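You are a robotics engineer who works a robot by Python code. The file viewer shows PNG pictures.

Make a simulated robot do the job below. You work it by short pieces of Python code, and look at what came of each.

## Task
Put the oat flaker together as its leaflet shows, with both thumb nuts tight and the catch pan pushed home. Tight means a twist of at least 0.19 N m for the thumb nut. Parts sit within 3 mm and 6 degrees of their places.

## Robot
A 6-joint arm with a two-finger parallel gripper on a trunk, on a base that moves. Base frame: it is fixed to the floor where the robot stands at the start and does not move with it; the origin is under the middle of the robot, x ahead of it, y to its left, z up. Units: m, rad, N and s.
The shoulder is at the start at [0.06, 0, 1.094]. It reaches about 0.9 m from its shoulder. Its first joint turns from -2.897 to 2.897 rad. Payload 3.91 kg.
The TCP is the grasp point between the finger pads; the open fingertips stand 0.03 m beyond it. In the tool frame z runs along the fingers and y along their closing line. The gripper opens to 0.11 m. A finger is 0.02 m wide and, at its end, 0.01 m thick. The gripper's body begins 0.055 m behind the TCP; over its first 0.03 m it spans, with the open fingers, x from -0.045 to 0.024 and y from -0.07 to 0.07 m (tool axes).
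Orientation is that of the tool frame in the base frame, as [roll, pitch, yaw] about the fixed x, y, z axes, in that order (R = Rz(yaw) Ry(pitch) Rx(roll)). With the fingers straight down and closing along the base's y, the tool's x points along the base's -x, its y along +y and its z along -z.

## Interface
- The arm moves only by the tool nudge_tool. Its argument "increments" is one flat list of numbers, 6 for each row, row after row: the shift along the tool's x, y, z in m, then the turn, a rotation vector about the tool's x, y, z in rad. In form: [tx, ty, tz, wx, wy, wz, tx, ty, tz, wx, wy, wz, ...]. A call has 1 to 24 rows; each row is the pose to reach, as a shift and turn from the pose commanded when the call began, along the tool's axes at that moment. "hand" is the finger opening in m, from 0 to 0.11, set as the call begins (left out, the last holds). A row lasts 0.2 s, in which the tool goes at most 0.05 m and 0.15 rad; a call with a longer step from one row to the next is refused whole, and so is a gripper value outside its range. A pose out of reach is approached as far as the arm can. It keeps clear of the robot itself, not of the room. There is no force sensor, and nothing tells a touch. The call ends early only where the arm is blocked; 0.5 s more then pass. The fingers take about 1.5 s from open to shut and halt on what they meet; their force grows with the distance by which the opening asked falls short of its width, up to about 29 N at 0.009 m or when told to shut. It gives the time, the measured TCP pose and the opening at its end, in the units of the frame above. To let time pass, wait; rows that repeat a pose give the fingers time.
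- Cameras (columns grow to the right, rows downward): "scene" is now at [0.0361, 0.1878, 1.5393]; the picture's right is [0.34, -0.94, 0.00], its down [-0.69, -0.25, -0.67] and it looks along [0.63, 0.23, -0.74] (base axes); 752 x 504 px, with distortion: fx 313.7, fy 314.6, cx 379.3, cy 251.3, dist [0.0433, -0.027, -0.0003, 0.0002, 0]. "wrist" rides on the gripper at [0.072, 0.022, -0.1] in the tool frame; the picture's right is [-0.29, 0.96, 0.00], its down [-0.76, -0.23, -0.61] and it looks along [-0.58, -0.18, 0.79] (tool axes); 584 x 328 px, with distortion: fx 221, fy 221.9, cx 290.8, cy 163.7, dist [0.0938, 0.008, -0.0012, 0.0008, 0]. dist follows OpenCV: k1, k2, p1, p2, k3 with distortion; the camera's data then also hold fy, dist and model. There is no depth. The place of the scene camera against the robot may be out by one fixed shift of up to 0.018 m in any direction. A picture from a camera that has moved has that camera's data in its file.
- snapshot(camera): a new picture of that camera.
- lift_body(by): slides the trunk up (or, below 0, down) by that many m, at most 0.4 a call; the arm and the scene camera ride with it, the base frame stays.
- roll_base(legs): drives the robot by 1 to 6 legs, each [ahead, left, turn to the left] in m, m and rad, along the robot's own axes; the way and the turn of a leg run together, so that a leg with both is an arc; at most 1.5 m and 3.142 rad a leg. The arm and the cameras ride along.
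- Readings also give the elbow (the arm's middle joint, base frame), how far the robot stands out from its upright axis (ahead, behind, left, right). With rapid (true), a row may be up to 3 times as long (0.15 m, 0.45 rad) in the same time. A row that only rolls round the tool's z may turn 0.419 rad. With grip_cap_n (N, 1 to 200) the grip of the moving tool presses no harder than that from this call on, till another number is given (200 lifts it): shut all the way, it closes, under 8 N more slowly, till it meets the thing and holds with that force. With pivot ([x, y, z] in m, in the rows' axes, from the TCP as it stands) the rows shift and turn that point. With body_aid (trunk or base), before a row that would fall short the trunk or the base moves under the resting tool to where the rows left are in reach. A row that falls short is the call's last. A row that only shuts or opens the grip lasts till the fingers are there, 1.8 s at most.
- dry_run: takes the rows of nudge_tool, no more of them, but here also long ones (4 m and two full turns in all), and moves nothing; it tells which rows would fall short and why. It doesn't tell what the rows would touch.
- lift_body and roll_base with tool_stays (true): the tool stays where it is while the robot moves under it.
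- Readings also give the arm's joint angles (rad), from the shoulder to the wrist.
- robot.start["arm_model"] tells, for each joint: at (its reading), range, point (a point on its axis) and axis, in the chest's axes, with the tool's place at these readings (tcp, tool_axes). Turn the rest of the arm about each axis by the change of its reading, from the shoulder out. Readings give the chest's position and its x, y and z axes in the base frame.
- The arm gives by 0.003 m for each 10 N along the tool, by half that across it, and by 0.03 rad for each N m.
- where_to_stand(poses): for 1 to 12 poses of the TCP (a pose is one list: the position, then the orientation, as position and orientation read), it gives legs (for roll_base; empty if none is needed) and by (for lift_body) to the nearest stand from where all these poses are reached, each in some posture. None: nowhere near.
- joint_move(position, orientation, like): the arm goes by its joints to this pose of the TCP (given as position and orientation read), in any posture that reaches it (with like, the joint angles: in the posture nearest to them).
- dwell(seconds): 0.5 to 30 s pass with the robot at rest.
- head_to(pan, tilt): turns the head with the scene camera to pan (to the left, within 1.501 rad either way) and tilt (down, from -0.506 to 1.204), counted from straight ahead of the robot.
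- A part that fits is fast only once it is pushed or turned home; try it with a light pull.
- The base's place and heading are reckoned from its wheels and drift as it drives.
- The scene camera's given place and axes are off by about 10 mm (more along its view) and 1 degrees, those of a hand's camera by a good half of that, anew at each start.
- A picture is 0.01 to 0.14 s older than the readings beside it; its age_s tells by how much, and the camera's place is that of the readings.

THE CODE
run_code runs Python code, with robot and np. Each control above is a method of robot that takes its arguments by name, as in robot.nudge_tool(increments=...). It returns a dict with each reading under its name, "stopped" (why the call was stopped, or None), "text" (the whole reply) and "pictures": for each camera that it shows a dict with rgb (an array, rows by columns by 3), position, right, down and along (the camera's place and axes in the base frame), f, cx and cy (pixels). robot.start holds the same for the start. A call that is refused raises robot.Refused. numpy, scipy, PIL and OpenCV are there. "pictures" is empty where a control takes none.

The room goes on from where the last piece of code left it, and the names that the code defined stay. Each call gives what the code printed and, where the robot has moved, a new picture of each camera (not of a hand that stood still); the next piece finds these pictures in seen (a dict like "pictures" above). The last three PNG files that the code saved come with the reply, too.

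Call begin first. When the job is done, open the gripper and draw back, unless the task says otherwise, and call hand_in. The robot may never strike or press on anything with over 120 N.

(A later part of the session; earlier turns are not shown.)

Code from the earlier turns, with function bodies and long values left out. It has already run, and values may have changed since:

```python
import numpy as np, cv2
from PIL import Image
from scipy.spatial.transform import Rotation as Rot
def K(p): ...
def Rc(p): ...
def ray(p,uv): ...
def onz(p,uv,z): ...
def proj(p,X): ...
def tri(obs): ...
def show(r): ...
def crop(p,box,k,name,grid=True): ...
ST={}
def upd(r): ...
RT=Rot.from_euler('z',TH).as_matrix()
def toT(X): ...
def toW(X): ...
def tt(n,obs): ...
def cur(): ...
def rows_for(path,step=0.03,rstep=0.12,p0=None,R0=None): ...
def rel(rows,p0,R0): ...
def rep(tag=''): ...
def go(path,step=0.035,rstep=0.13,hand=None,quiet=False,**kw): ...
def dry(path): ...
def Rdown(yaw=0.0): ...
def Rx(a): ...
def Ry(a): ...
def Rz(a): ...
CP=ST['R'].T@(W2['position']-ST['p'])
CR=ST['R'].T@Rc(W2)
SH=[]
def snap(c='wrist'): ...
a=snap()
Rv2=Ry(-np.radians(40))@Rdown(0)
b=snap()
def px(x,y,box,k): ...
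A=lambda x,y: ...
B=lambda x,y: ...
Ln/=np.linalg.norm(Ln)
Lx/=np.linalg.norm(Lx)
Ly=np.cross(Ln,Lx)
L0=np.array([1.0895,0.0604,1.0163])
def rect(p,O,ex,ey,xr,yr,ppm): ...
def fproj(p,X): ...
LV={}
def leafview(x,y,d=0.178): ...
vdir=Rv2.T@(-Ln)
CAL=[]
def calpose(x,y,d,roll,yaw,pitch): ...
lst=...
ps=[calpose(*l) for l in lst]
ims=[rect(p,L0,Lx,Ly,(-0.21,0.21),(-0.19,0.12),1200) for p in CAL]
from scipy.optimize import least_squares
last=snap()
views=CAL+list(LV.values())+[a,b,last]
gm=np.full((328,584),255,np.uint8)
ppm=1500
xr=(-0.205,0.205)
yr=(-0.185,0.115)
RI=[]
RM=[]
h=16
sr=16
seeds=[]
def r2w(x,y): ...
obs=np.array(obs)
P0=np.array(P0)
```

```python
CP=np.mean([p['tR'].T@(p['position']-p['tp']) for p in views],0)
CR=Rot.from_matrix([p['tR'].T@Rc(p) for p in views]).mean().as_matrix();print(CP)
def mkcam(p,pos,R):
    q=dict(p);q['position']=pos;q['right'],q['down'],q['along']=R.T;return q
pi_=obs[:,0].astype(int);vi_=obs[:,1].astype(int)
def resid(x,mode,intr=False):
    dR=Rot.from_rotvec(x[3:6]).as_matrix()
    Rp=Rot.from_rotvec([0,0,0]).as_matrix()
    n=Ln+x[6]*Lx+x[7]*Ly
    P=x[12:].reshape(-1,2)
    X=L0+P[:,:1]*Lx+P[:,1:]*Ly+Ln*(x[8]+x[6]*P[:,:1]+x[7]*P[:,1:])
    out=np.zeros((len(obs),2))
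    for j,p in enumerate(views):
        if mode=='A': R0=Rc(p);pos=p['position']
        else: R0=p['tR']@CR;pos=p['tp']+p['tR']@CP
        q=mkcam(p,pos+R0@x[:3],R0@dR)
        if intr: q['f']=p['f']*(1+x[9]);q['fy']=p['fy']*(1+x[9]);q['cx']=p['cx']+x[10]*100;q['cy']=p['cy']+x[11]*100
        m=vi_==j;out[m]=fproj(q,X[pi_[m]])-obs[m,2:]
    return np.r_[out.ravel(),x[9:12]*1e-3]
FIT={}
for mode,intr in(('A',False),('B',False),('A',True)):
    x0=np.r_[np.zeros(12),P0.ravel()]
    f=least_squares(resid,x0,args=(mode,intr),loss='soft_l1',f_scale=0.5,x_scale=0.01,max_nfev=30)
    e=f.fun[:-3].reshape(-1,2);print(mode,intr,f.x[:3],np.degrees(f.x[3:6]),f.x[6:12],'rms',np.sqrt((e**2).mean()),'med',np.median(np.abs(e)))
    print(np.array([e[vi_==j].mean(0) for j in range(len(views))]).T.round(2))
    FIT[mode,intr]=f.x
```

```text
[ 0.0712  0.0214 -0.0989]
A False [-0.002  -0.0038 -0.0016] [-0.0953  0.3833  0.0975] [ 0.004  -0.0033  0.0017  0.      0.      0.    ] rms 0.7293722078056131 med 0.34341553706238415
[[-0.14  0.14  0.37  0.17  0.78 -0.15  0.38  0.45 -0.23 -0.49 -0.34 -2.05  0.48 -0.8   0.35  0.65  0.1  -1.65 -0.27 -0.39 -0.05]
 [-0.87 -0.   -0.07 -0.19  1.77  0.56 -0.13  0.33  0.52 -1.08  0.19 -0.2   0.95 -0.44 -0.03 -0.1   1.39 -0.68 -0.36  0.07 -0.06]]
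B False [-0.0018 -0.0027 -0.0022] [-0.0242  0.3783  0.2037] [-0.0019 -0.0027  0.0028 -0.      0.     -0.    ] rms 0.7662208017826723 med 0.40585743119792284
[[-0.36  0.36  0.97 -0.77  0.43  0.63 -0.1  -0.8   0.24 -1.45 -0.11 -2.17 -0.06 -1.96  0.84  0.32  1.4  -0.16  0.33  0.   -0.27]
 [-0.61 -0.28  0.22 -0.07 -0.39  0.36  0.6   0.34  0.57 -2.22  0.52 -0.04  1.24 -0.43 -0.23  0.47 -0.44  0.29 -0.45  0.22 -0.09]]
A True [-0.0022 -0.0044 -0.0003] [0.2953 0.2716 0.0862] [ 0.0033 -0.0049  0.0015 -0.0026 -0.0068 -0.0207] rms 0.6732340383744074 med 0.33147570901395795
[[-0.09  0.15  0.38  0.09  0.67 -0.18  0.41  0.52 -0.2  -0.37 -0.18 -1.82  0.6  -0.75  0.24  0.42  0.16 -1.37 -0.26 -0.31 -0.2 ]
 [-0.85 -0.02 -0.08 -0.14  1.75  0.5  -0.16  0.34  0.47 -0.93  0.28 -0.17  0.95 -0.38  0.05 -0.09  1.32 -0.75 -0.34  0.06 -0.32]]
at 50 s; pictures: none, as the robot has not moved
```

```python
def avgpose(p):
    RA=Rc(p);RB=p['tR']@CR
    R0=Rot.from_matrix([RA,RB]).mean().as_matrix()
    return (p['position']+p['tp']+p['tR']@CP)/2,R0
AV=[avgpose(p) for p in views];nv=len(views)
def resid2(x):
    dR=Rot.from_rotvec(x[3:6]).as_matrix()
    V=x[9:9+6*nv].reshape(nv,6);P=x[9+6*nv:].reshape(-1,2)
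    X=L0+P[:,:1]*Lx+P[:,1:]*Ly+Ln*(x[8]+x[6]*P[:,:1]+x[7]*P[:,1:])
    out=np.zeros((len(obs),2))
    for j,p in enumerate(views):
        pos,R0=AV[j]
        q=mkcam(p,pos+R0@x[:3]+V[j,:3],R0@dR@Rot.from_rotvec(V[j,3:]).as_matrix())
        m=vi_==j;out[m]=fproj(q,X[pi_[m]])-obs[m,2:]
    return np.r_[out.ravel()/0.15,(V[:,:3]/0.0005).ravel(),(V[:,3:]/0.001).ravel()]
f=least_squares(resid2,np.r_[np.zeros(9+6*nv),P0.ravel()],loss='soft_l1',f_scale=2,x_scale=0.001,max_nfev=25)
print(f.x[:3],np.degrees(f.x[3:6]),f.x[6:9],'px rms',0.15*np.sqrt((f.fun[:2*len(obs)]**2).mean()),0.15*np.median(abs(f.fun[:2*len(obs)])))
C=np.linalg.pinv(f.jac.T@f.jac);print('sd',np.sqrt(np.diag(C))[:6])
print((f.x[9:9+6*nv].reshape(nv,6)*1000).round(1))
CPt=CP+CR@f.x[:3];CRt=CR@Rot.from_rotvec(f.x[3:6]).as_matrix();print(CPt,CRt)
tc=mkcam(last,CPt,CRt)
for sy in(1,-1):
    print(fproj(tc,np.array([[sx*0.01,sy*y,0.03] for sx in(1,-1) for y in(0.055,0.065)])))
crop(views[2],(360,85,450,165),10,'a.png');crop(a,(160,135,250,215),10,'b.png')
```

```text
[-0.0011 -0.0034 -0.0014] [-0.0585  0.2644 -0.0387] [0.0046 0.0003 0.0024] px rms 0.07219076967809147 0.03766124112384973
sd [0.0003 0.0004 0.0007 0.0006 0.0007 0.001 ]
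[[-0.9  0.  -0.2  0.4  0.   0.3]
 [-0.2  0.4  0.5  0.1 -0.2 -0. ]
 [ 0.5 -0.1  0.3 -0.3  0.8  0.1]
 [-0.1 -0.4 -0.3  0.7  0.5  1.2]
 [ 0.5  0.7  0.6 -0.2  1.   0.3]
 [-0.2  0.6  0.2 -1.  -0.2  0.2]
 [-0.8  0.4  0.3  0.  -0.5  0.5]
 [ 0.  -0.1  0.4 -0.3  0.6  0.4]
 [-0.  -0.3  0.4 -0.8  0.8 -0.4]
 [-1.  -0.2 -1.3  2.5 -0.8 -1.2]
 [ 0.2 -0.5 -0.2  0.5 -0.1  0. ]
 [ 0.4 -0.6 -0.9  0.1 -2.  -0.7]
 [ 0.7  0.2  0.9 -0.2 -0.3  0.2]
 [-0.4 -0.9 -0.4  0.4 -0.5 -0.3]
 [ 0.2  0.4 -0.4  0.1 -0.8 -0.7]
 [-0.2  0.3  0.1 -0.2  0.2 -0.5]
 [ 0.3  0.2  0.4 -0.5  0.8 -0.3]
 [ 0.5 -0.4 -0.2 -0.5 -0.7 -0.2]
 [ 0.5  0.5 -0.7  0.3 -0.1  0.5]
 [-0.3 -0.1 -0.1 -0.2  0.6 -0.3]
 [-0.1 -0.   0.3  0.   0.3  1. ]]
[ 0.075   0.0213 -0.098 ] [[-0.287  -0.7596 -0.5837]
 [ 0.9579 -0.2292 -0.1728]
 [-0.0025 -0.6087  0.7934]]
[[376.3781 102.0953]
 [394.6867  96.8308]
 [378.0176 130.9105]
 [394.7419 126.6589]]
[[210.5785 147.3921]
 [197.2341 150.8472]
 [224.3749 169.3013]
 [211.9613 172.349 ]]
at 50 s; pictures: a.png, b.png
```

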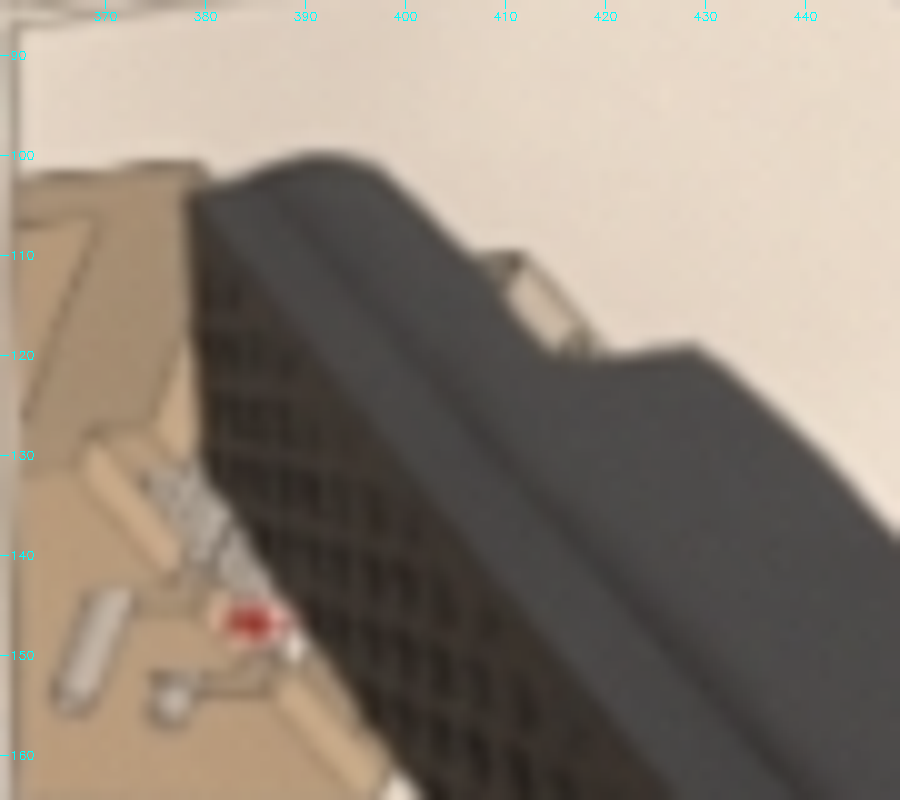

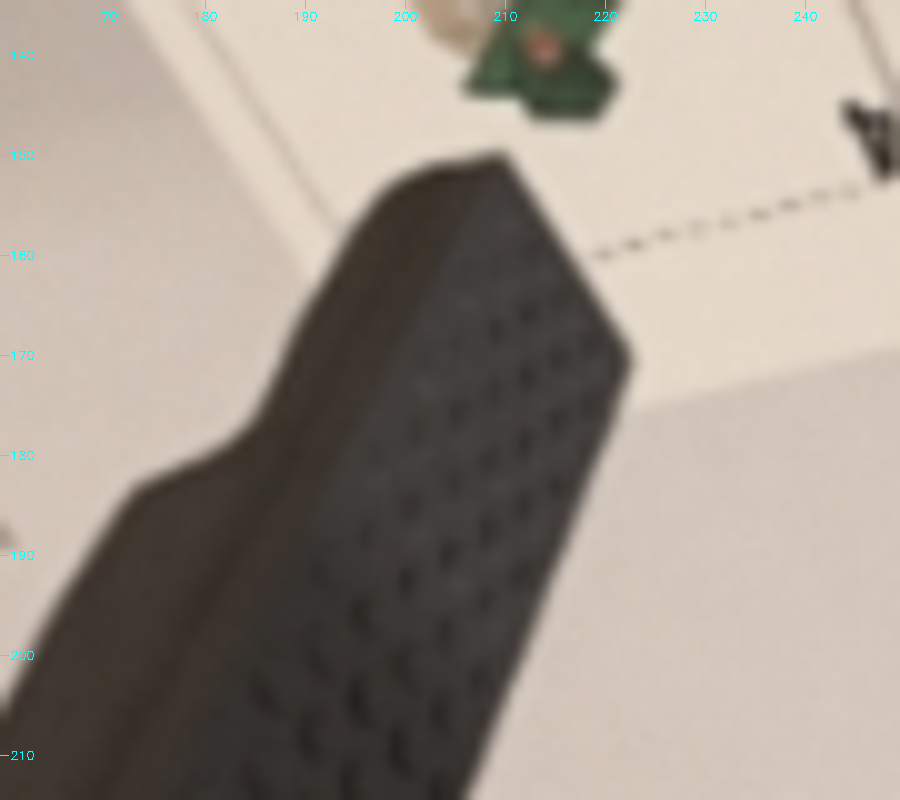

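```python
fo=np.array([(378.5,104),(380,131),(209.8,149.8),(222.7,170.5)])
def fr(x):
    hw,z,ox,oy=x
    return (fproj(tc,np.array([[sx*hw+ox,sy*0.055+oy,z] for sy in(1,-1) for sx in(1,-1)]))-fo).ravel()
g=least_squares(fr,[0.01,0.03,0,0]);print(g.x,g.fun)
dCP=f.x[:3].copy();dCR=Rot.from_rotvec(f.x[3:6]).as_matrix()
def snap(c='wrist'):
    p=robot.snapshot(camera=c)['pictures'][c];p=dict(p)
    p['tp'],p['tR']=cur();p['w']=ST['w'];p['base']=ST['base'].copy();p['cam']=c;p['q']=ST['q'].copy()
    p['position']=toT(p['position'])
    for k in('right','down','along'):p[k]=toT(p[k])
    if c=='wrist':
        pos,R0=avgpose(p)
        p['tR']=R0@CR.T;p['tp']=pos-p['tR']@CP
        p=mkcam(p,pos+R0@dCP,R0@dCR)
    p['id']=len(SH);SH.append(p);return p
go((np.array([0.68,-0.05,1.25]),Rdown(0)))
r=upd(robot.roll_base(legs=[[0,-0.42,0]]));show(r)
upd(robot.head_to(pan=-0.45,tilt=0.8))
print(toT(np.r_[ST['base'][:2],0]));rep()
```

```text
[0.0092 0.0269 0.0008 0.0003] [ 0.0735  0.0283 -0.0413  0.1179 -0.1     0.0217  0.0657 -0.1927]
 t 51.2 p [ 0.6804 -0.0493  1.251 ] z [ 0.002 -0.001 -1.   ] y [-0.005  1.    -0.001] w 0.11 q [ 0.13  0.26  0.    1.22  0.    1.66 -0.13] 
{'stopped': None, 't': 53.6, 'position': [0.816, 0.1351, 1.2489], 'orientation': [3.14, 0.003, -2.368], 'gripper_width': 0.11, 'joint angles': [0.127, 0.257, 0.0, 1.22, 0.0, 1.662, -0.129], 'trunk travel left (down, up)': [-0.534, 0.056], 'robot x, y, heading': [0.4522, -0.1496, 0.769], 'chest position': [0.4533, -0.1482, 1.093], 'head pan, tilt': [-0.052, 0.649]}
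[ 0.2226 -0.4211  0.    ]
 t 54.9 p [ 0.6827 -0.4664  1.2492] z [ 0.001 -0.002 -1.   ] y [-0.01   1.    -0.002] w 0.11 q [ 0.13  0.26  0.    1.22  0.    1.66 -0.13]
at 55 s; pictures: scene, wrist
```

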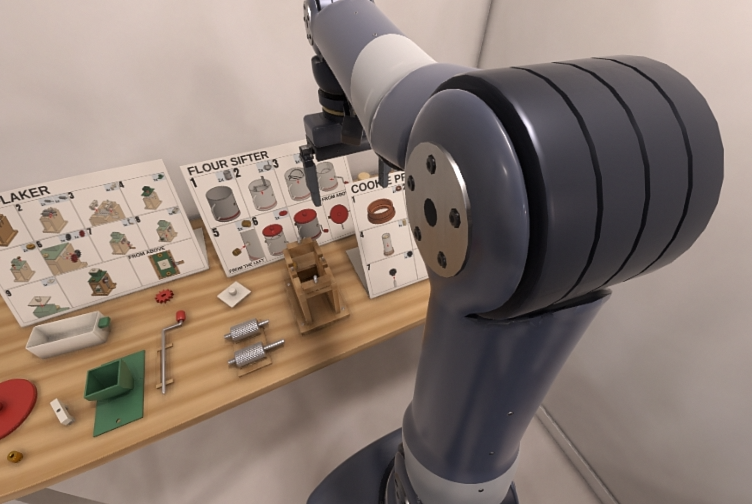

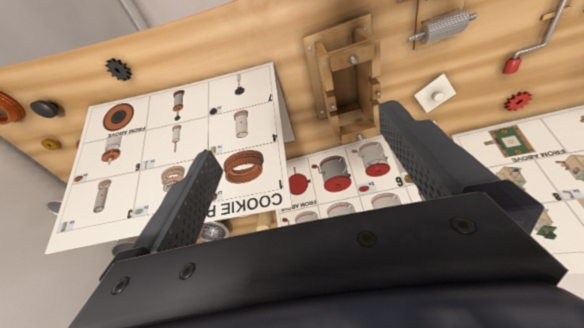

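```python
pA=(np.array([0.88,-0.55,1.26]),Ry(np.radians(5))@Rdown(0));pB=(np.array([0.82,-0.80,1.26]),Rz(-0.5)@Ry(np.radians(0))@Rdown(0))
dry([pA,pB])
go(pA);v1=snap()
go(pB);v2=snap()
crop(v1,(0,0,584,260),3,'a.png');crop(v2,(0,0,584,260),3,'b.png')
```

```text
would fall short: row 1, 2 (row 1: joint 5 at its end (1 is at the shoulder); short by 0.055 m and 0.035 rad; no clear posture reaches the last pose from here; it does with the base 0.2 m ahead and 0.0 to the left; with body_aid the robot looks for a place from which the rows are in reach)
 t 56.4 p [ 0.8293 -0.528   1.2571] z [-0.061  0.    -0.998] y [-0.004  1.     0.001] w 0.11 q [ 0.2   0.82  0.    0.37 -0.01  2.01 -0.2 ] 
 t 57.9 p [ 0.8247 -0.585   1.2555] z [-0.039  0.002 -0.999] y [ 0.104  0.995 -0.002] w 0.11 q [ 0.3   0.84  0.    0.33 -0.01  2.   -0.19]
at 58 s; pictures: scene, wrist, a.png, b.png
```

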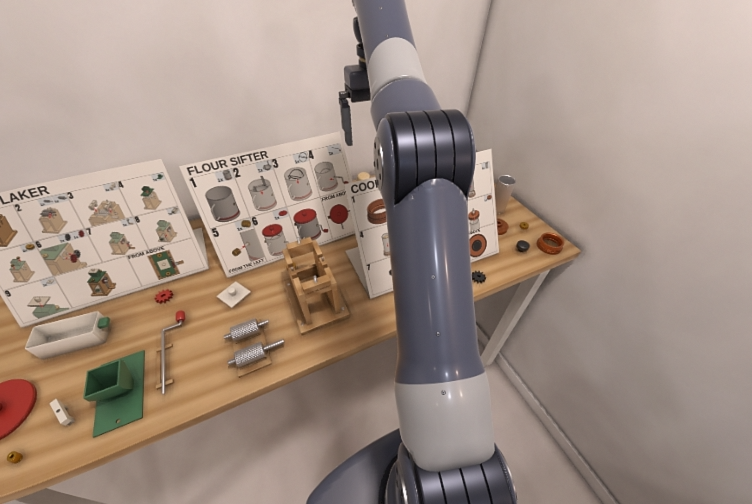

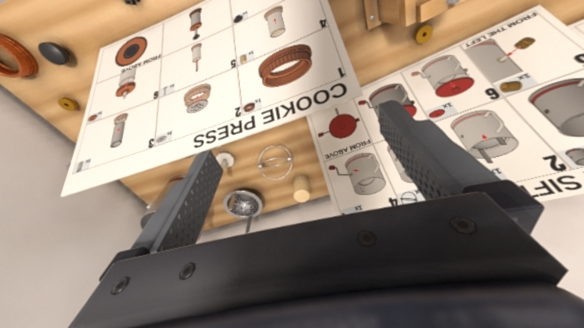

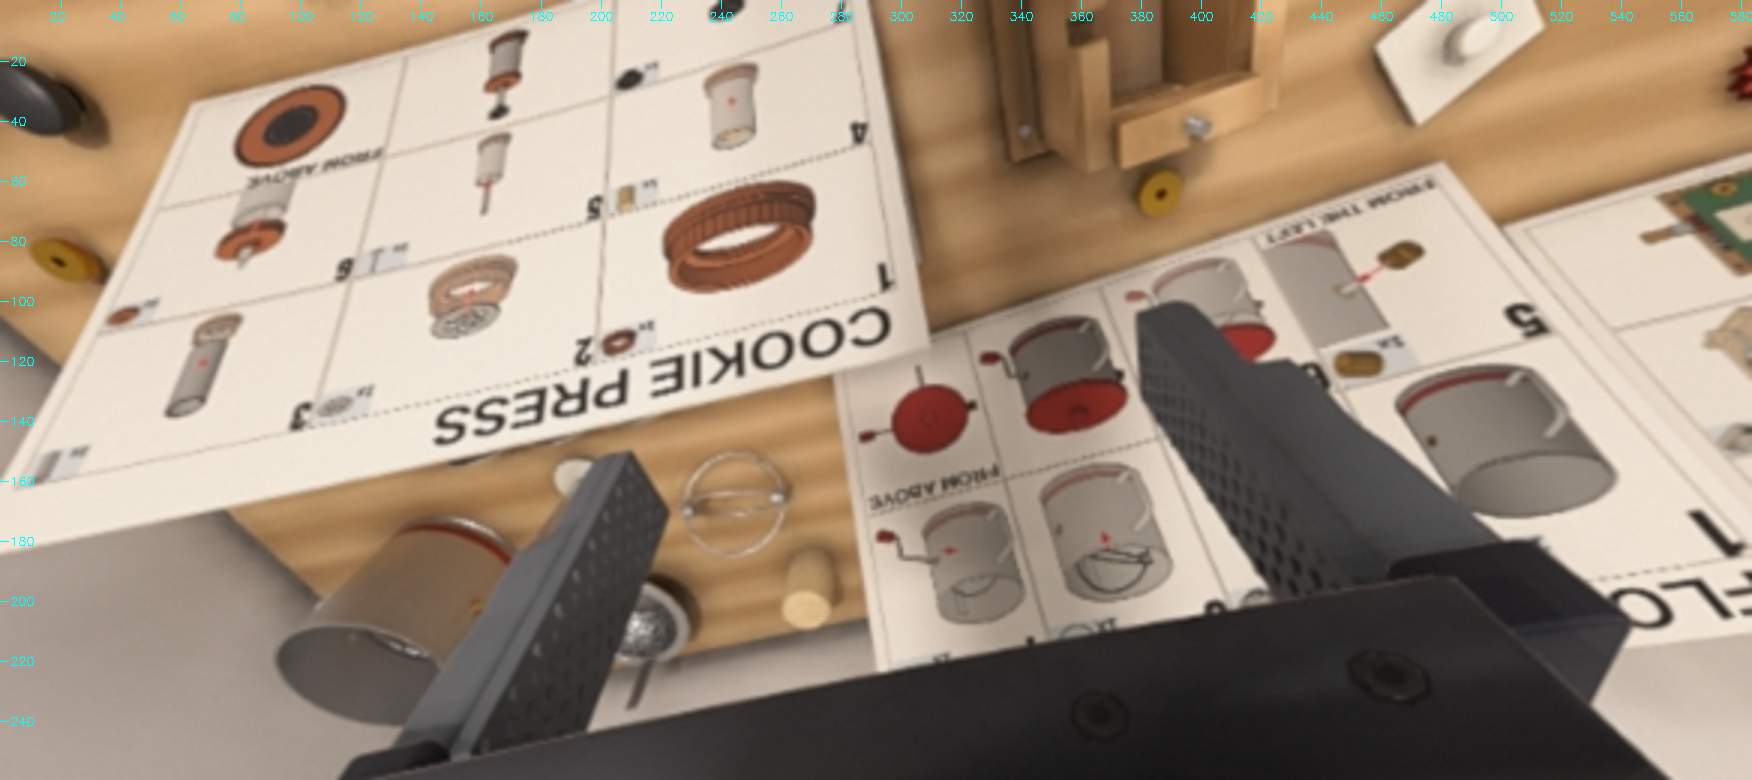

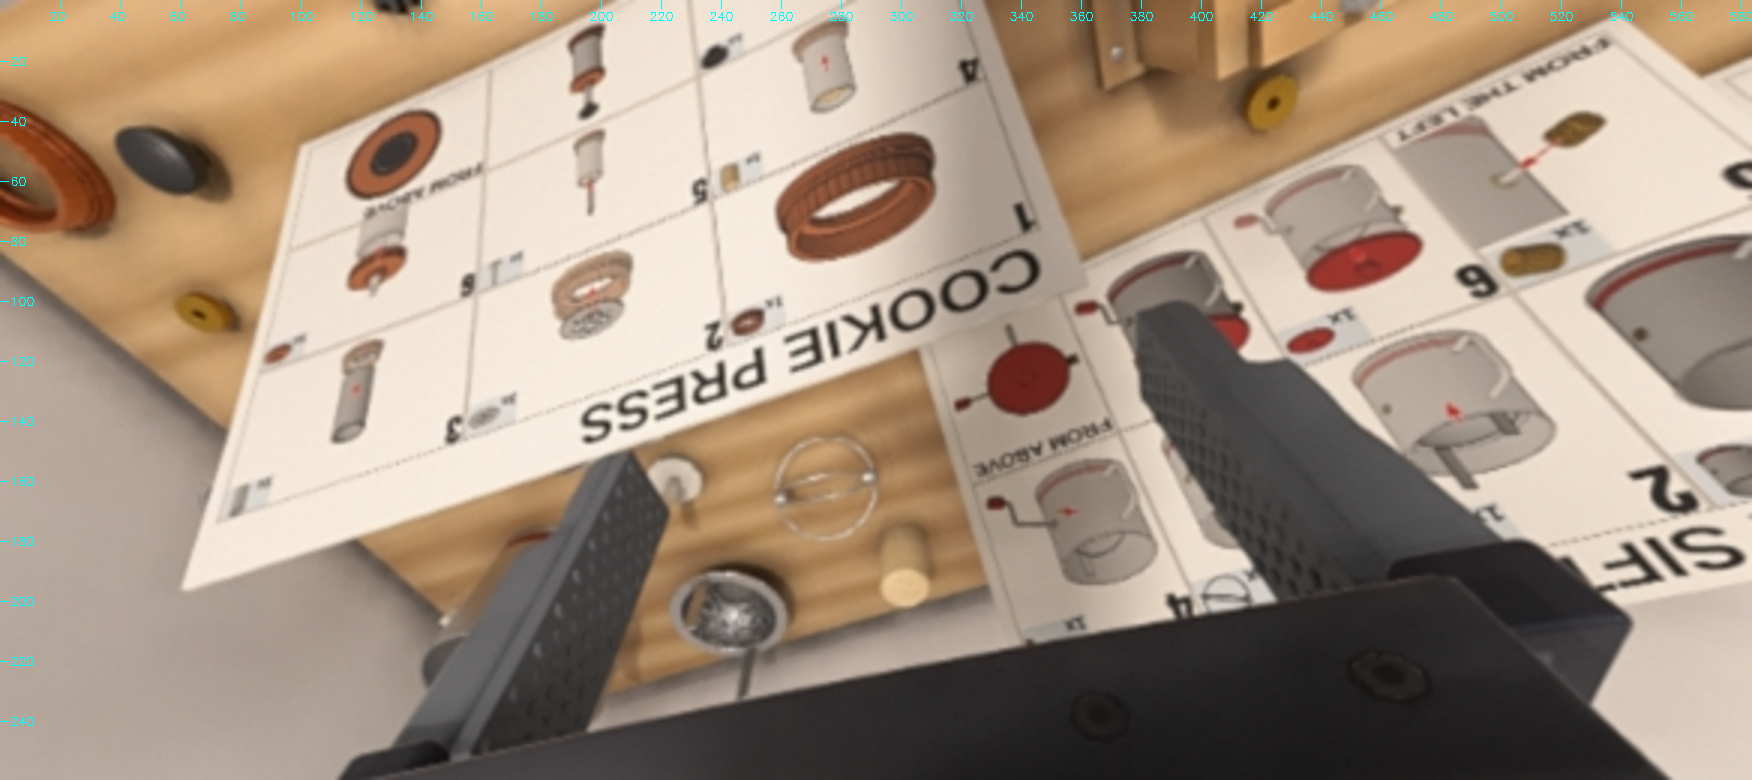

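```python
AM=robot.start['arm_model'];JI=[0,1,3,4,5,6]
Q0=np.array(AM['at']);JP=np.array(AM['point']);JA=np.array(AM['axis']);JR=np.array(AM['range'])
def fk(q,pts=False):
    R=np.eye(3);t=np.zeros(3);P=[]
    for j in JI:
        P.append(R@JP[j]+t)
        Rj=Rot.from_rotvec(JA[j]/np.linalg.norm(JA[j])*(q[j]-Q0[j])).as_matrix()
        t=R@(JP[j]-Rj@JP[j])+t;R=R@Rj
    out=(R@np.array(AM['tcp'])+t,R@np.array(AM['tool_axes']).T)
    return out+(np.array(P),) if pts else out
def chest():
    r=ST['r'];return toT(r['chest position']),RT.T@np.array(r['chest axes']).T
def fkT(q,ch=None):
    c,Rc_=ch or chest();p,R,P=fk(q,True);return c+Rc_@p,Rc_@R,c+P@Rc_.T
def ik(p,R,q0=None,ch=None):
    q0=ST['q'].copy() if q0 is None else np.array(q0,float);ch=ch or chest()
    def e(x):
        q=np.zeros(7);q[JI]=x;pp,RR,_=fkT(q,ch);return np.r_[pp-p,0.3*Rot.from_matrix(RR.T@R).as_rotvec()]
    lo,hi=JR[JI,0],JR[JI,1]
    f=least_squares(e,np.clip(q0[JI],lo+1e-4,hi-1e-4),bounds=(lo,hi));q=np.zeros(7);q[JI]=f.x
    return q,np.linalg.norm(f.fun)
print(fkT(ST['q'])[:2],cur(),chest())
def go(path,step=0.035,rstep=0.13,hand=None,quiet=False,tol=0.008,**kw):
    if isinstance(path,tuple): path=[path]
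    p0,R0=cur();rows=rows_for(path,step,rstep)
    while rows:
        ch,rows=rows[:24],rows[24:]
        if hand is not None: kw['hand']=hand
        r=upd(robot.nudge_tool(increments=rel(ch,p0,R0),**kw))
        p0,R0=ch[-1];p,R=cur()
        if r['stopped'] or np.linalg.norm(p-p0)>tol or Rot.from_matrix(R.T@R0).magnitude()>0.06:
            rep('SHORT');print(r['text']);raise RuntimeError('short')
    if not quiet: rep()
    return r
A=lambda x,y:px(x,y,(0,0),3)
for n,ua,ub in [('nut1',(1161,194),(1273,103)),('nut2',(58,262),(198,315)),('screw',(1024,131),(1117,53)),('cpTR',(928,346),(1086,285)),('cpBL',(192,103),(300,148)),('wood cyl',(806,608),(905,586))]:
    print(n,tri([(v1,A(*ua)),(v2,A(*ub))]))
for n,u in [('cpTL',(183,590)),('cpTR',(1086,285))]: print(n,onz(v2,A(*u),1.11))
for n,u in [('nut1',(1273,103)),('nut2',(198,315)),('knob',(160,160))]: print(n,onz(v2,A(*u),0.86))
```

```text
(array([ 0.8231, -0.5845,  1.2562]), array([[-0.9938,  0.1047, -0.0377],
       [ 0.1046,  0.9945,  0.003 ],
       [ 0.0378, -0.001 , -0.9993]])) (array([ 0.8247, -0.585 ,  1.2555]), array([[-0.9938,  0.1042, -0.0389],
       [ 0.1041,  0.9946,  0.0025],
       [ 0.039 , -0.0016, -0.9992]])) (array([ 0.2227, -0.4183,  1.0942]), array([[ 1.    , -0.0066,  0.001 ],
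       [ 0.0066,  1.    ,  0.    ],
       [-0.001 ,  0.    ,  1.    ]]))
nut1 (array([ 0.9056, -0.3519,  0.8519]), [array([-0. , -0.3]), array([0. , 0.3])])
nut2 (array([ 0.751 , -1.1007,  0.8489]), [array([-0.2, -0.2]), array([0.2, 0.2])])
screw (array([ 0.8395, -0.4354,  0.8545]), [array([-0. , -0.5]), array([0.1, 0.5])])
cpTR (array([ 0.8606, -0.5183,  1.1109]), [array([-0., -0.]), array([0., 0.])])
cpBL (array([ 0.6911, -0.9558,  0.8278]), [array([0., 0.]), array([-0., -0.])])
wood cyl (array([ 1.1576, -0.6972,  0.908 ]), [array([-0. , -0.2]), array([0. , 0.2])])
cpTL [ 0.8463 -0.9463  1.11  ]
cpTR [ 0.861  -0.5182  1.11  ]
nut1 [ 0.9028 -0.3552  0.86  ]
nut2 [ 0.7507 -1.0887  0.86  ]
knob [ 0.674  -1.0145  0.86  ]
at 58 s; pictures: none, as the robot has not moved
```

```python
go((np.array([0.66,-0.45,1.25]),Ry(-0.2)@Rdown(0)))
upd(robot.lift_body(by=0.05))
r=upd(robot.roll_base(legs=[[0.06,-0.45,0]]));show(r)
print(chest());rep()
upd(robot.head_to(pan=-0.2,tilt=0.8))
for p,R in [((0.95,-0.95,1.29),Rdown(0)),((0.95,-0.95,1.25),Ry(-0.2)@Rdown(0)),((0.92,-1.05,1.25),Rz(0.9)@Ry(-0.15)@Rdown(0))]:
    print(ik(np.array(p),R))
```

```text
t 59.8 p [ 0.6585 -0.4492  1.2495] z [ 0.2   -0.002 -0.98 ] y [-0.002  1.    -0.003] w 0.11 q [ 0.1   0.08  0.    1.43  0.02  1.43 -0.09] 
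{'stopped': 'stopped in leg 1: the robot was blocked; the commanded pose is now the measured one', 't': 65.7, 'position': [1.1289, -0.1392, 1.2998], 'orientation': [-3.139, 0.2, -2.366], 'gripper_width': 0.11, 'joint angles': [0.099, 0.08, 0.0, 1.422, 0.017, 1.438, -0.094], 'trunk travel left (down, up)': [-0.583, 0.007], 'robot x, y, heading': [0.7963, -0.4234, 0.782], 'chest position': [0.7973, -0.4212, 1.1424], 'head pan, tilt': [-0.452, 0.799], 'stopped in leg 1': 'the robot was blocked; the commanded pose is now the measured one'}
(array([ 0.2835, -0.856 ,  1.1424]), array([[ 0.9999, -0.0162,  0.0006],
       [ 0.0162,  0.9999,  0.0003],
       [-0.0006, -0.0003,  1.    ]]))
 t 65.7 p [ 0.718  -0.8822  1.2998] z [ 0.199 -0.    -0.98 ] y [-0.01   1.    -0.003] w 0.11 q [ 0.1   0.08  0.    1.42  0.02  1.44 -0.09] STOP:stopped in leg 1: the robot was blocked; the commanded pose is now the measured one
(array([ 0.1724,  0.9945,  0.    ,  0.1136,  0.0002,  2.0071, -0.156 ]), np.float64(0.012192565630344546))
(array([ 0.1834,  0.7981,  0.    ,  0.5865,  0.0332,  1.5599, -0.1642]), np.float64(4.422736122682398e-11))
(array([ 0.3908,  0.9118,  0.    ,  0.3807,  0.1475,  1.8027, -1.2372]), np.float64(2.9311317376012245e-11))
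at 67 s; pictures: scene, wrist
```

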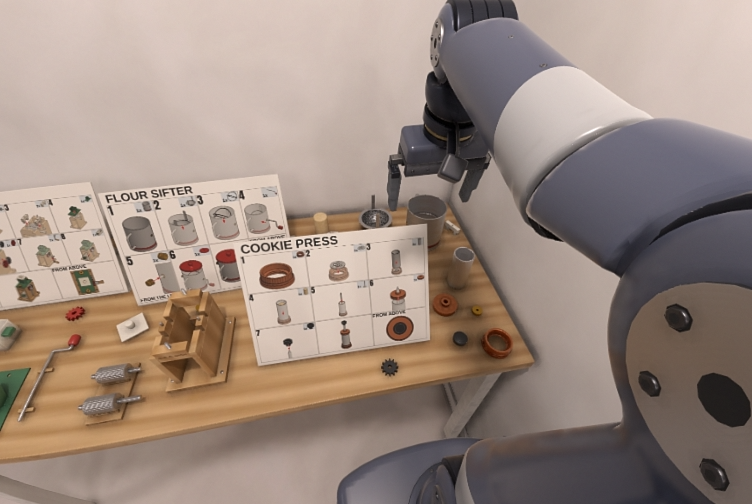

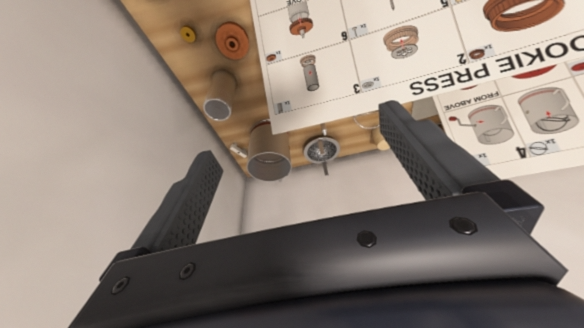

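```python
print(r['text'])
s3=snap('scene');crop(s3,(290,180,530,380),5,'a.png')
go((np.array([0.93,-0.92,1.28]),Ry(-0.05)@Rdown(0)));v3=snap()
crop(v3,(60,0,500,240),4,'b.png')
```

```text
t: 65.7
position: [1.1289, -0.1392, 1.2998]
orientation: [-3.139, 0.2, -2.366]
gripper_width: 0.11
joint angles: [0.099, 0.08, 0.0, 1.422, 0.017, 1.438, -0.094]
elbow: [0.8384, -0.3791, 1.5082]
trunk travel left (down, up): [-0.583, 0.007]
robot x, y, heading: [0.7963, -0.4234, 0.782]
stands out: [0.469, 0.296, 0.296, 0.296]
chest position: [0.7973, -0.4212, 1.1424]
chest axes: [[0.7101, 0.7041, -0.0006], [-0.7041, 0.7101, -0.0003], [0.0002, 0.0006, 1.0]]
head pan, tilt: [-0.452, 0.799]
stopped in leg 1: the robot was blocked; the commanded pose is now the measured one
 t 68.8 p [ 0.9322 -0.919   1.2783] z [ 0.048  0.004 -0.999] y [-0.004  1.     0.004] w 0.11 q [ 0.13  0.85  0.    0.39  0.01  1.85 -0.11]
at 69 s; pictures: scene, wrist, a.png, b.png
```

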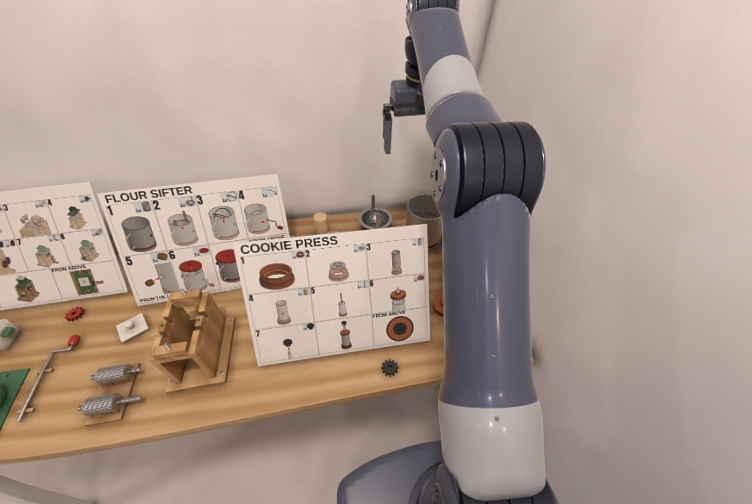

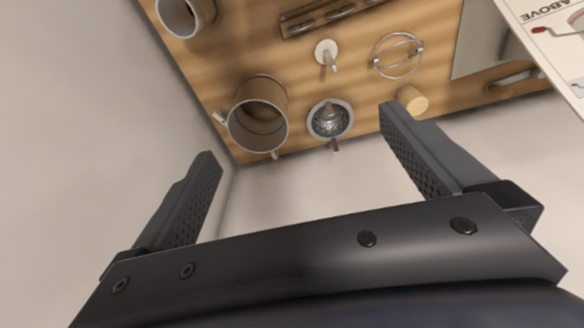

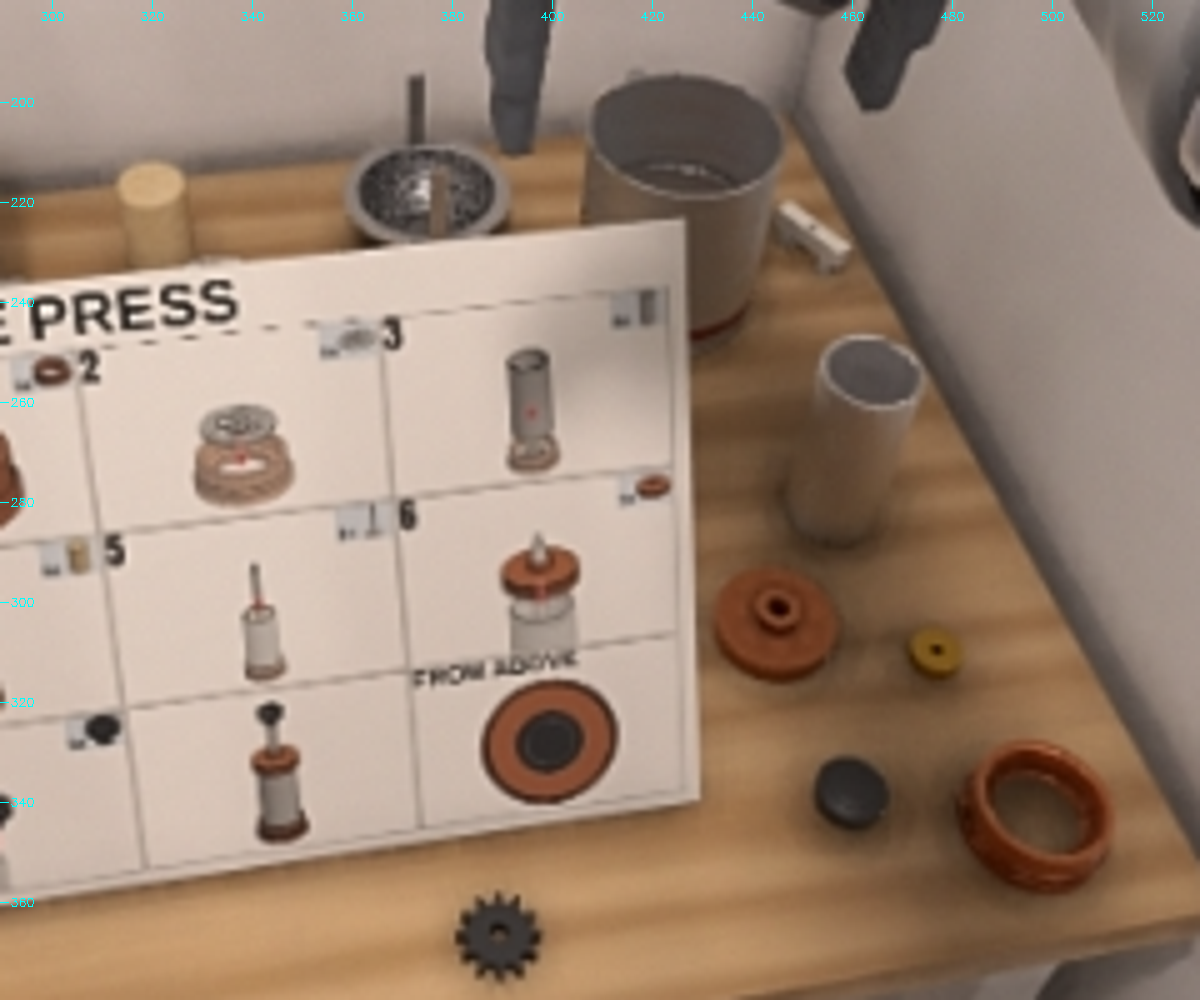

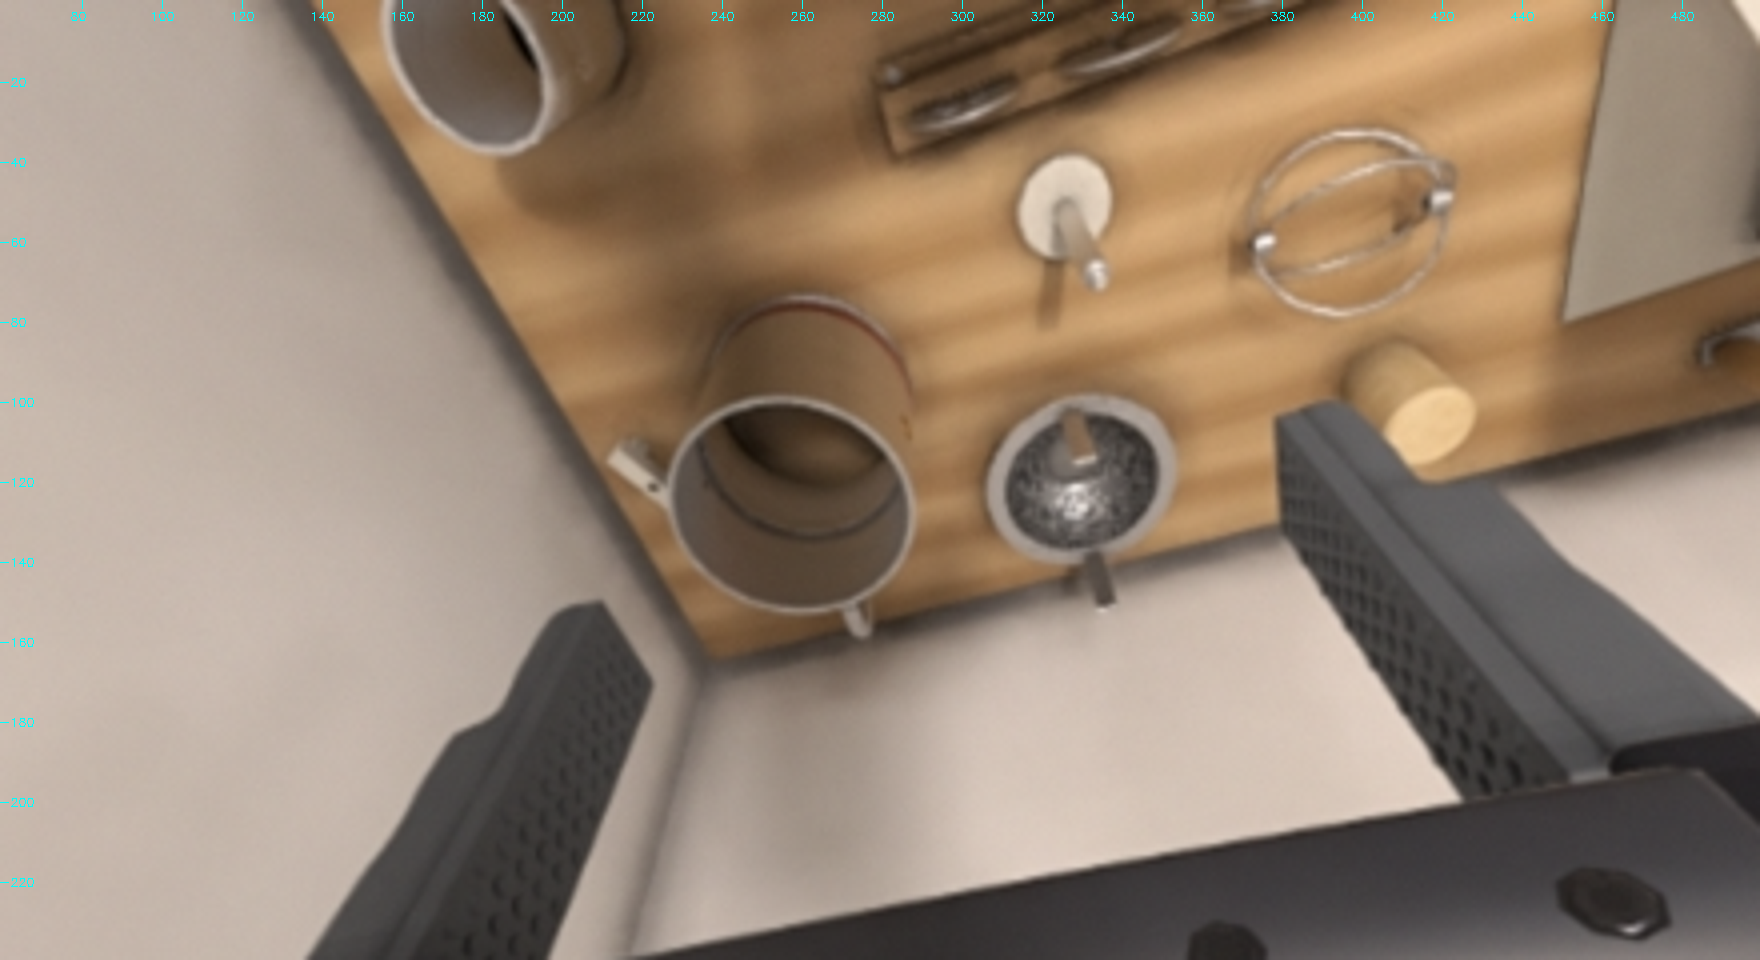

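```python
crop(v3,(440,30,584,130),8,'a.png')
for n,u,z in [('cap',(222.7,120.5),0.862),('corner',(236,164),0.84),('right edge',(150,20),0.84),('crank L',(486,88),0.85),('crank R',(530,75),0.85),('back edge',(450,107),0.84),('stand',(450.5,79.5),0.84),('can top',(257,125),0.99)]:
    print(n,onz(v3,u,z))
print(ik(np.array([0.98,-1.0,1.22]),Rz(0.0)@Ry(-0.15)@Rdown(0)))
```

```text
cap [ 1.078  -1.1363  0.862 ]
corner [ 1.2356 -1.1794  0.84  ]
right edge [ 0.8582 -1.1732  0.84  ]
crank L [ 1.1946 -0.5206  0.85  ]
crank R [ 1.1926 -0.4458  0.85  ]
back edge [ 1.2274 -0.58    0.84  ]
stand [ 1.153  -0.5911  0.84  ]
can top [ 1.049 -1.018  0.99 ]
(array([ 0.2523,  1.0085,  0.    ,  0.292 ,  0.0354,  1.6943, -0.2291]), np.float64(2.1161401733761124e-11))
at 69 s; pictures: a.png
```

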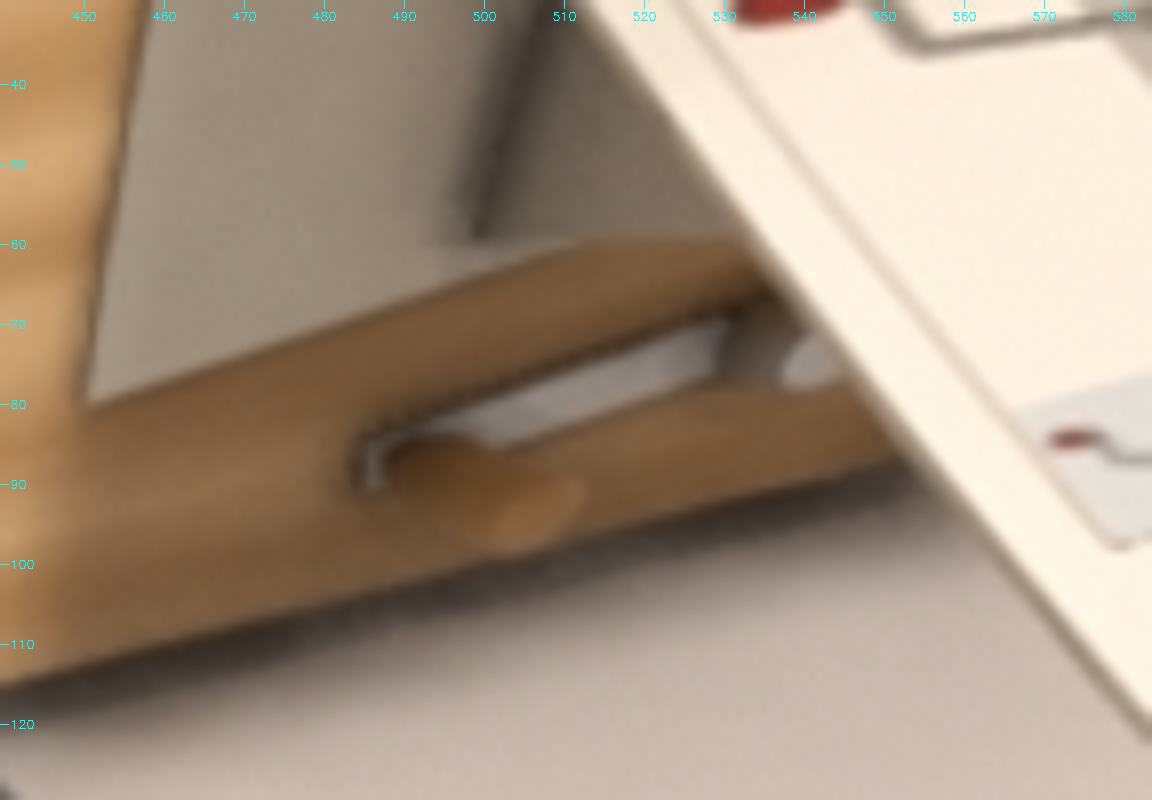

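```python
go((np.array([0.72,-0.80,1.25]),Rdown(0)))
Rb=Ry(0.0)@Rdown(np.pi*0.9)
print(ik(np.array([0.70,-0.80,1.22]),Rb))
go([(np.array([0.70,-0.80,1.24]),Rdown(1.4)),(np.array([0.68,-0.80,1.22]),Rb)])
v4=snap();upd(robot.head_to(pan=-0.3,tilt=1.2));s4=snap('scene')
crop(v4,(0,0,584,328),3,'a.png')
```

```text
 t 71.4 p [ 0.7201 -0.8016  1.2512] z [ 0.002 -0.007 -1.   ] y [ 0.005  1.    -0.007] w 0.11 q [-0.12  0.21  0.    1.41 -0.    1.51  0.14] 
(array([-0.1348,  0.1747,  0.    ,  1.5493,  0.0003,  1.4176, -2.6764]), np.float64(2.8880420300366578e-11))
 t 76.2 p [ 0.6793 -0.8002  1.2199] z [ 0.002  0.002 -1.   ] y [-0.307 -0.952 -0.003] w 0.11 q [-0.14  0.12  0.    1.61  0.    1.41 -2.67]
at 77 s; pictures: scene, wrist, a.png
```

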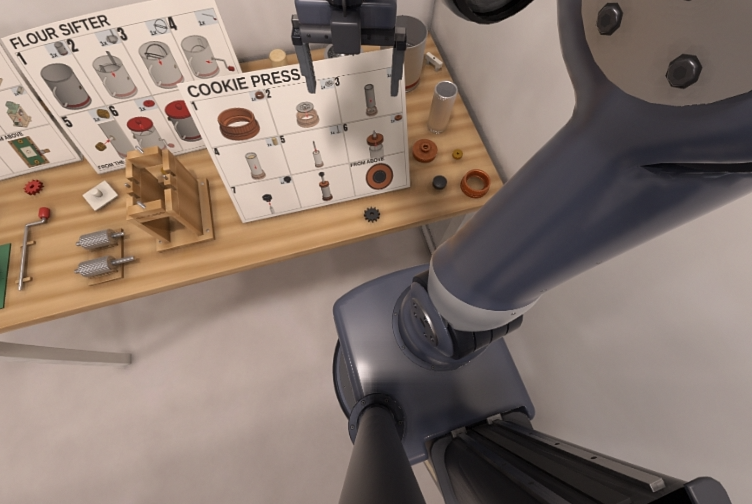

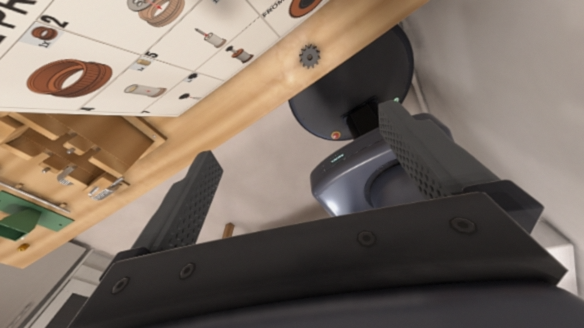

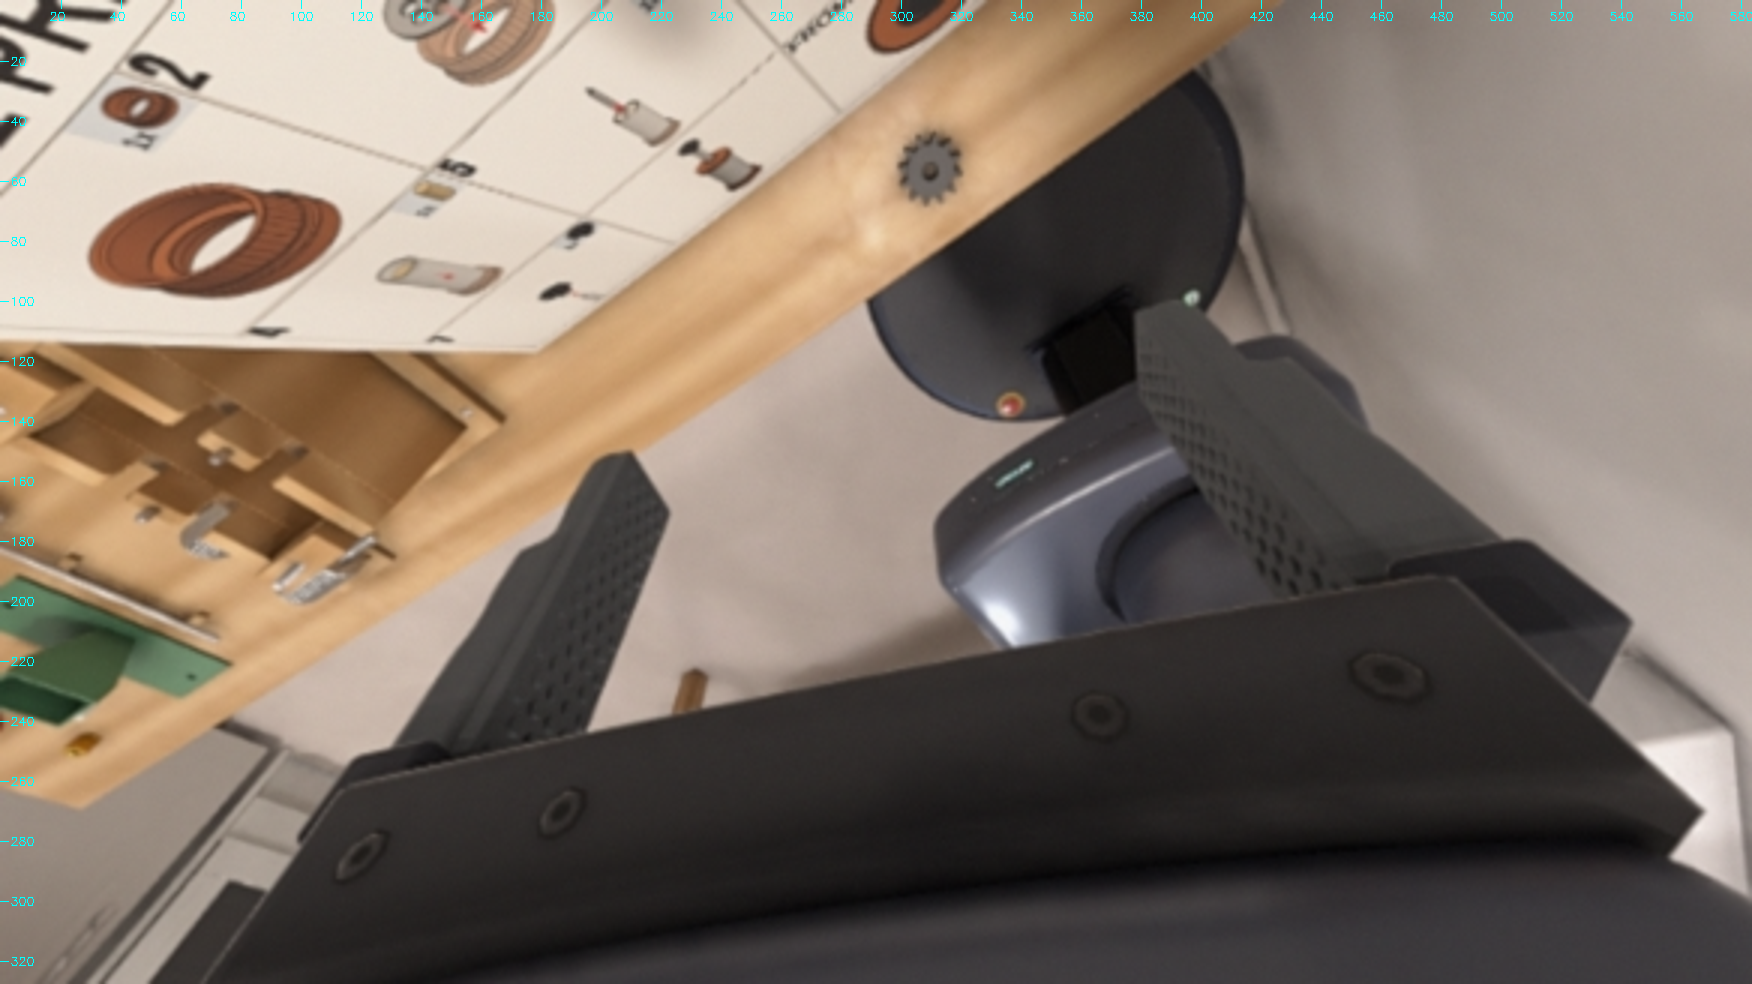

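```python
c,Rch=chest();print(c)
X,e=tri([(v4,(313.5,193)),(s4,(335,303))]);print('platform top corner',X,X-c,e)
for z in (0.92,0.95,0.98):
    print(z,[ (onz(s4,u,z)-c).round(3) for u in [(335,303),(375,277),(425,264)]],[ (onz(v4,u,z)-c).round(3) for u in [(313.5,193),(350,165),(375,153)]])
print('table edge',[onz(s4,u,0.84).round(3) for u in [(5,328),(250,269),(500,203)]],[onz(v4,u,0.84).round(3) for u in [(27,268),(200,158),(290,99),(410,3)]])
print('gear',tri([(v4,(310,55.5)),(s4,(372,214))]))
crop(s4,(280,0,460,120),8,'a.png')
```

```text
[ 0.2832 -0.8552  1.1421]
platform top corner [ 0.4279 -0.6815  0.9659] [ 0.1447  0.1737 -0.1762] [array([-2.3,  0.8]), array([2.9, 0.2])]
0.92 [array([ 0.158,  0.182, -0.222]), array([ 0.188,  0.089, -0.222]), array([ 0.186, -0.022, -0.222])] [array([ 0.102,  0.189, -0.222]), array([ 0.132,  0.075, -0.222]), array([ 0.132,  0.018, -0.222])]
0.95 [array([ 0.15 ,  0.18 , -0.192]), array([ 0.179,  0.091, -0.192]), array([ 0.177, -0.015, -0.192])] [array([ 0.129,  0.175, -0.192]), array([ 0.157,  0.07 , -0.192]), array([ 0.157,  0.017, -0.192])]
0.98 [array([ 0.143,  0.178, -0.162]), array([ 0.17 ,  0.093, -0.162]), array([ 0.169, -0.007, -0.162])] [array([ 0.157,  0.162, -0.162]), array([ 0.182,  0.066, -0.162]), array([ 0.182,  0.017, -0.162])]
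table edge [array([0.611, 0.052, 0.84 ]), array([ 0.597, -0.491,  0.84 ]), array([ 0.596, -1.138,  0.84 ])] [array([0.589, 0.392, 0.84 ]), array([ 0.594, -0.451,  0.84 ]), array([ 0.592, -0.737,  0.84 ]), array([ 0.608, -0.992,  0.84 ])]
gear (array([ 0.6459, -0.8133,  0.8612]), [array([-2.8,  1.2]), array([ 2.2, -0.1])])
at 77 s; pictures: a.png
```

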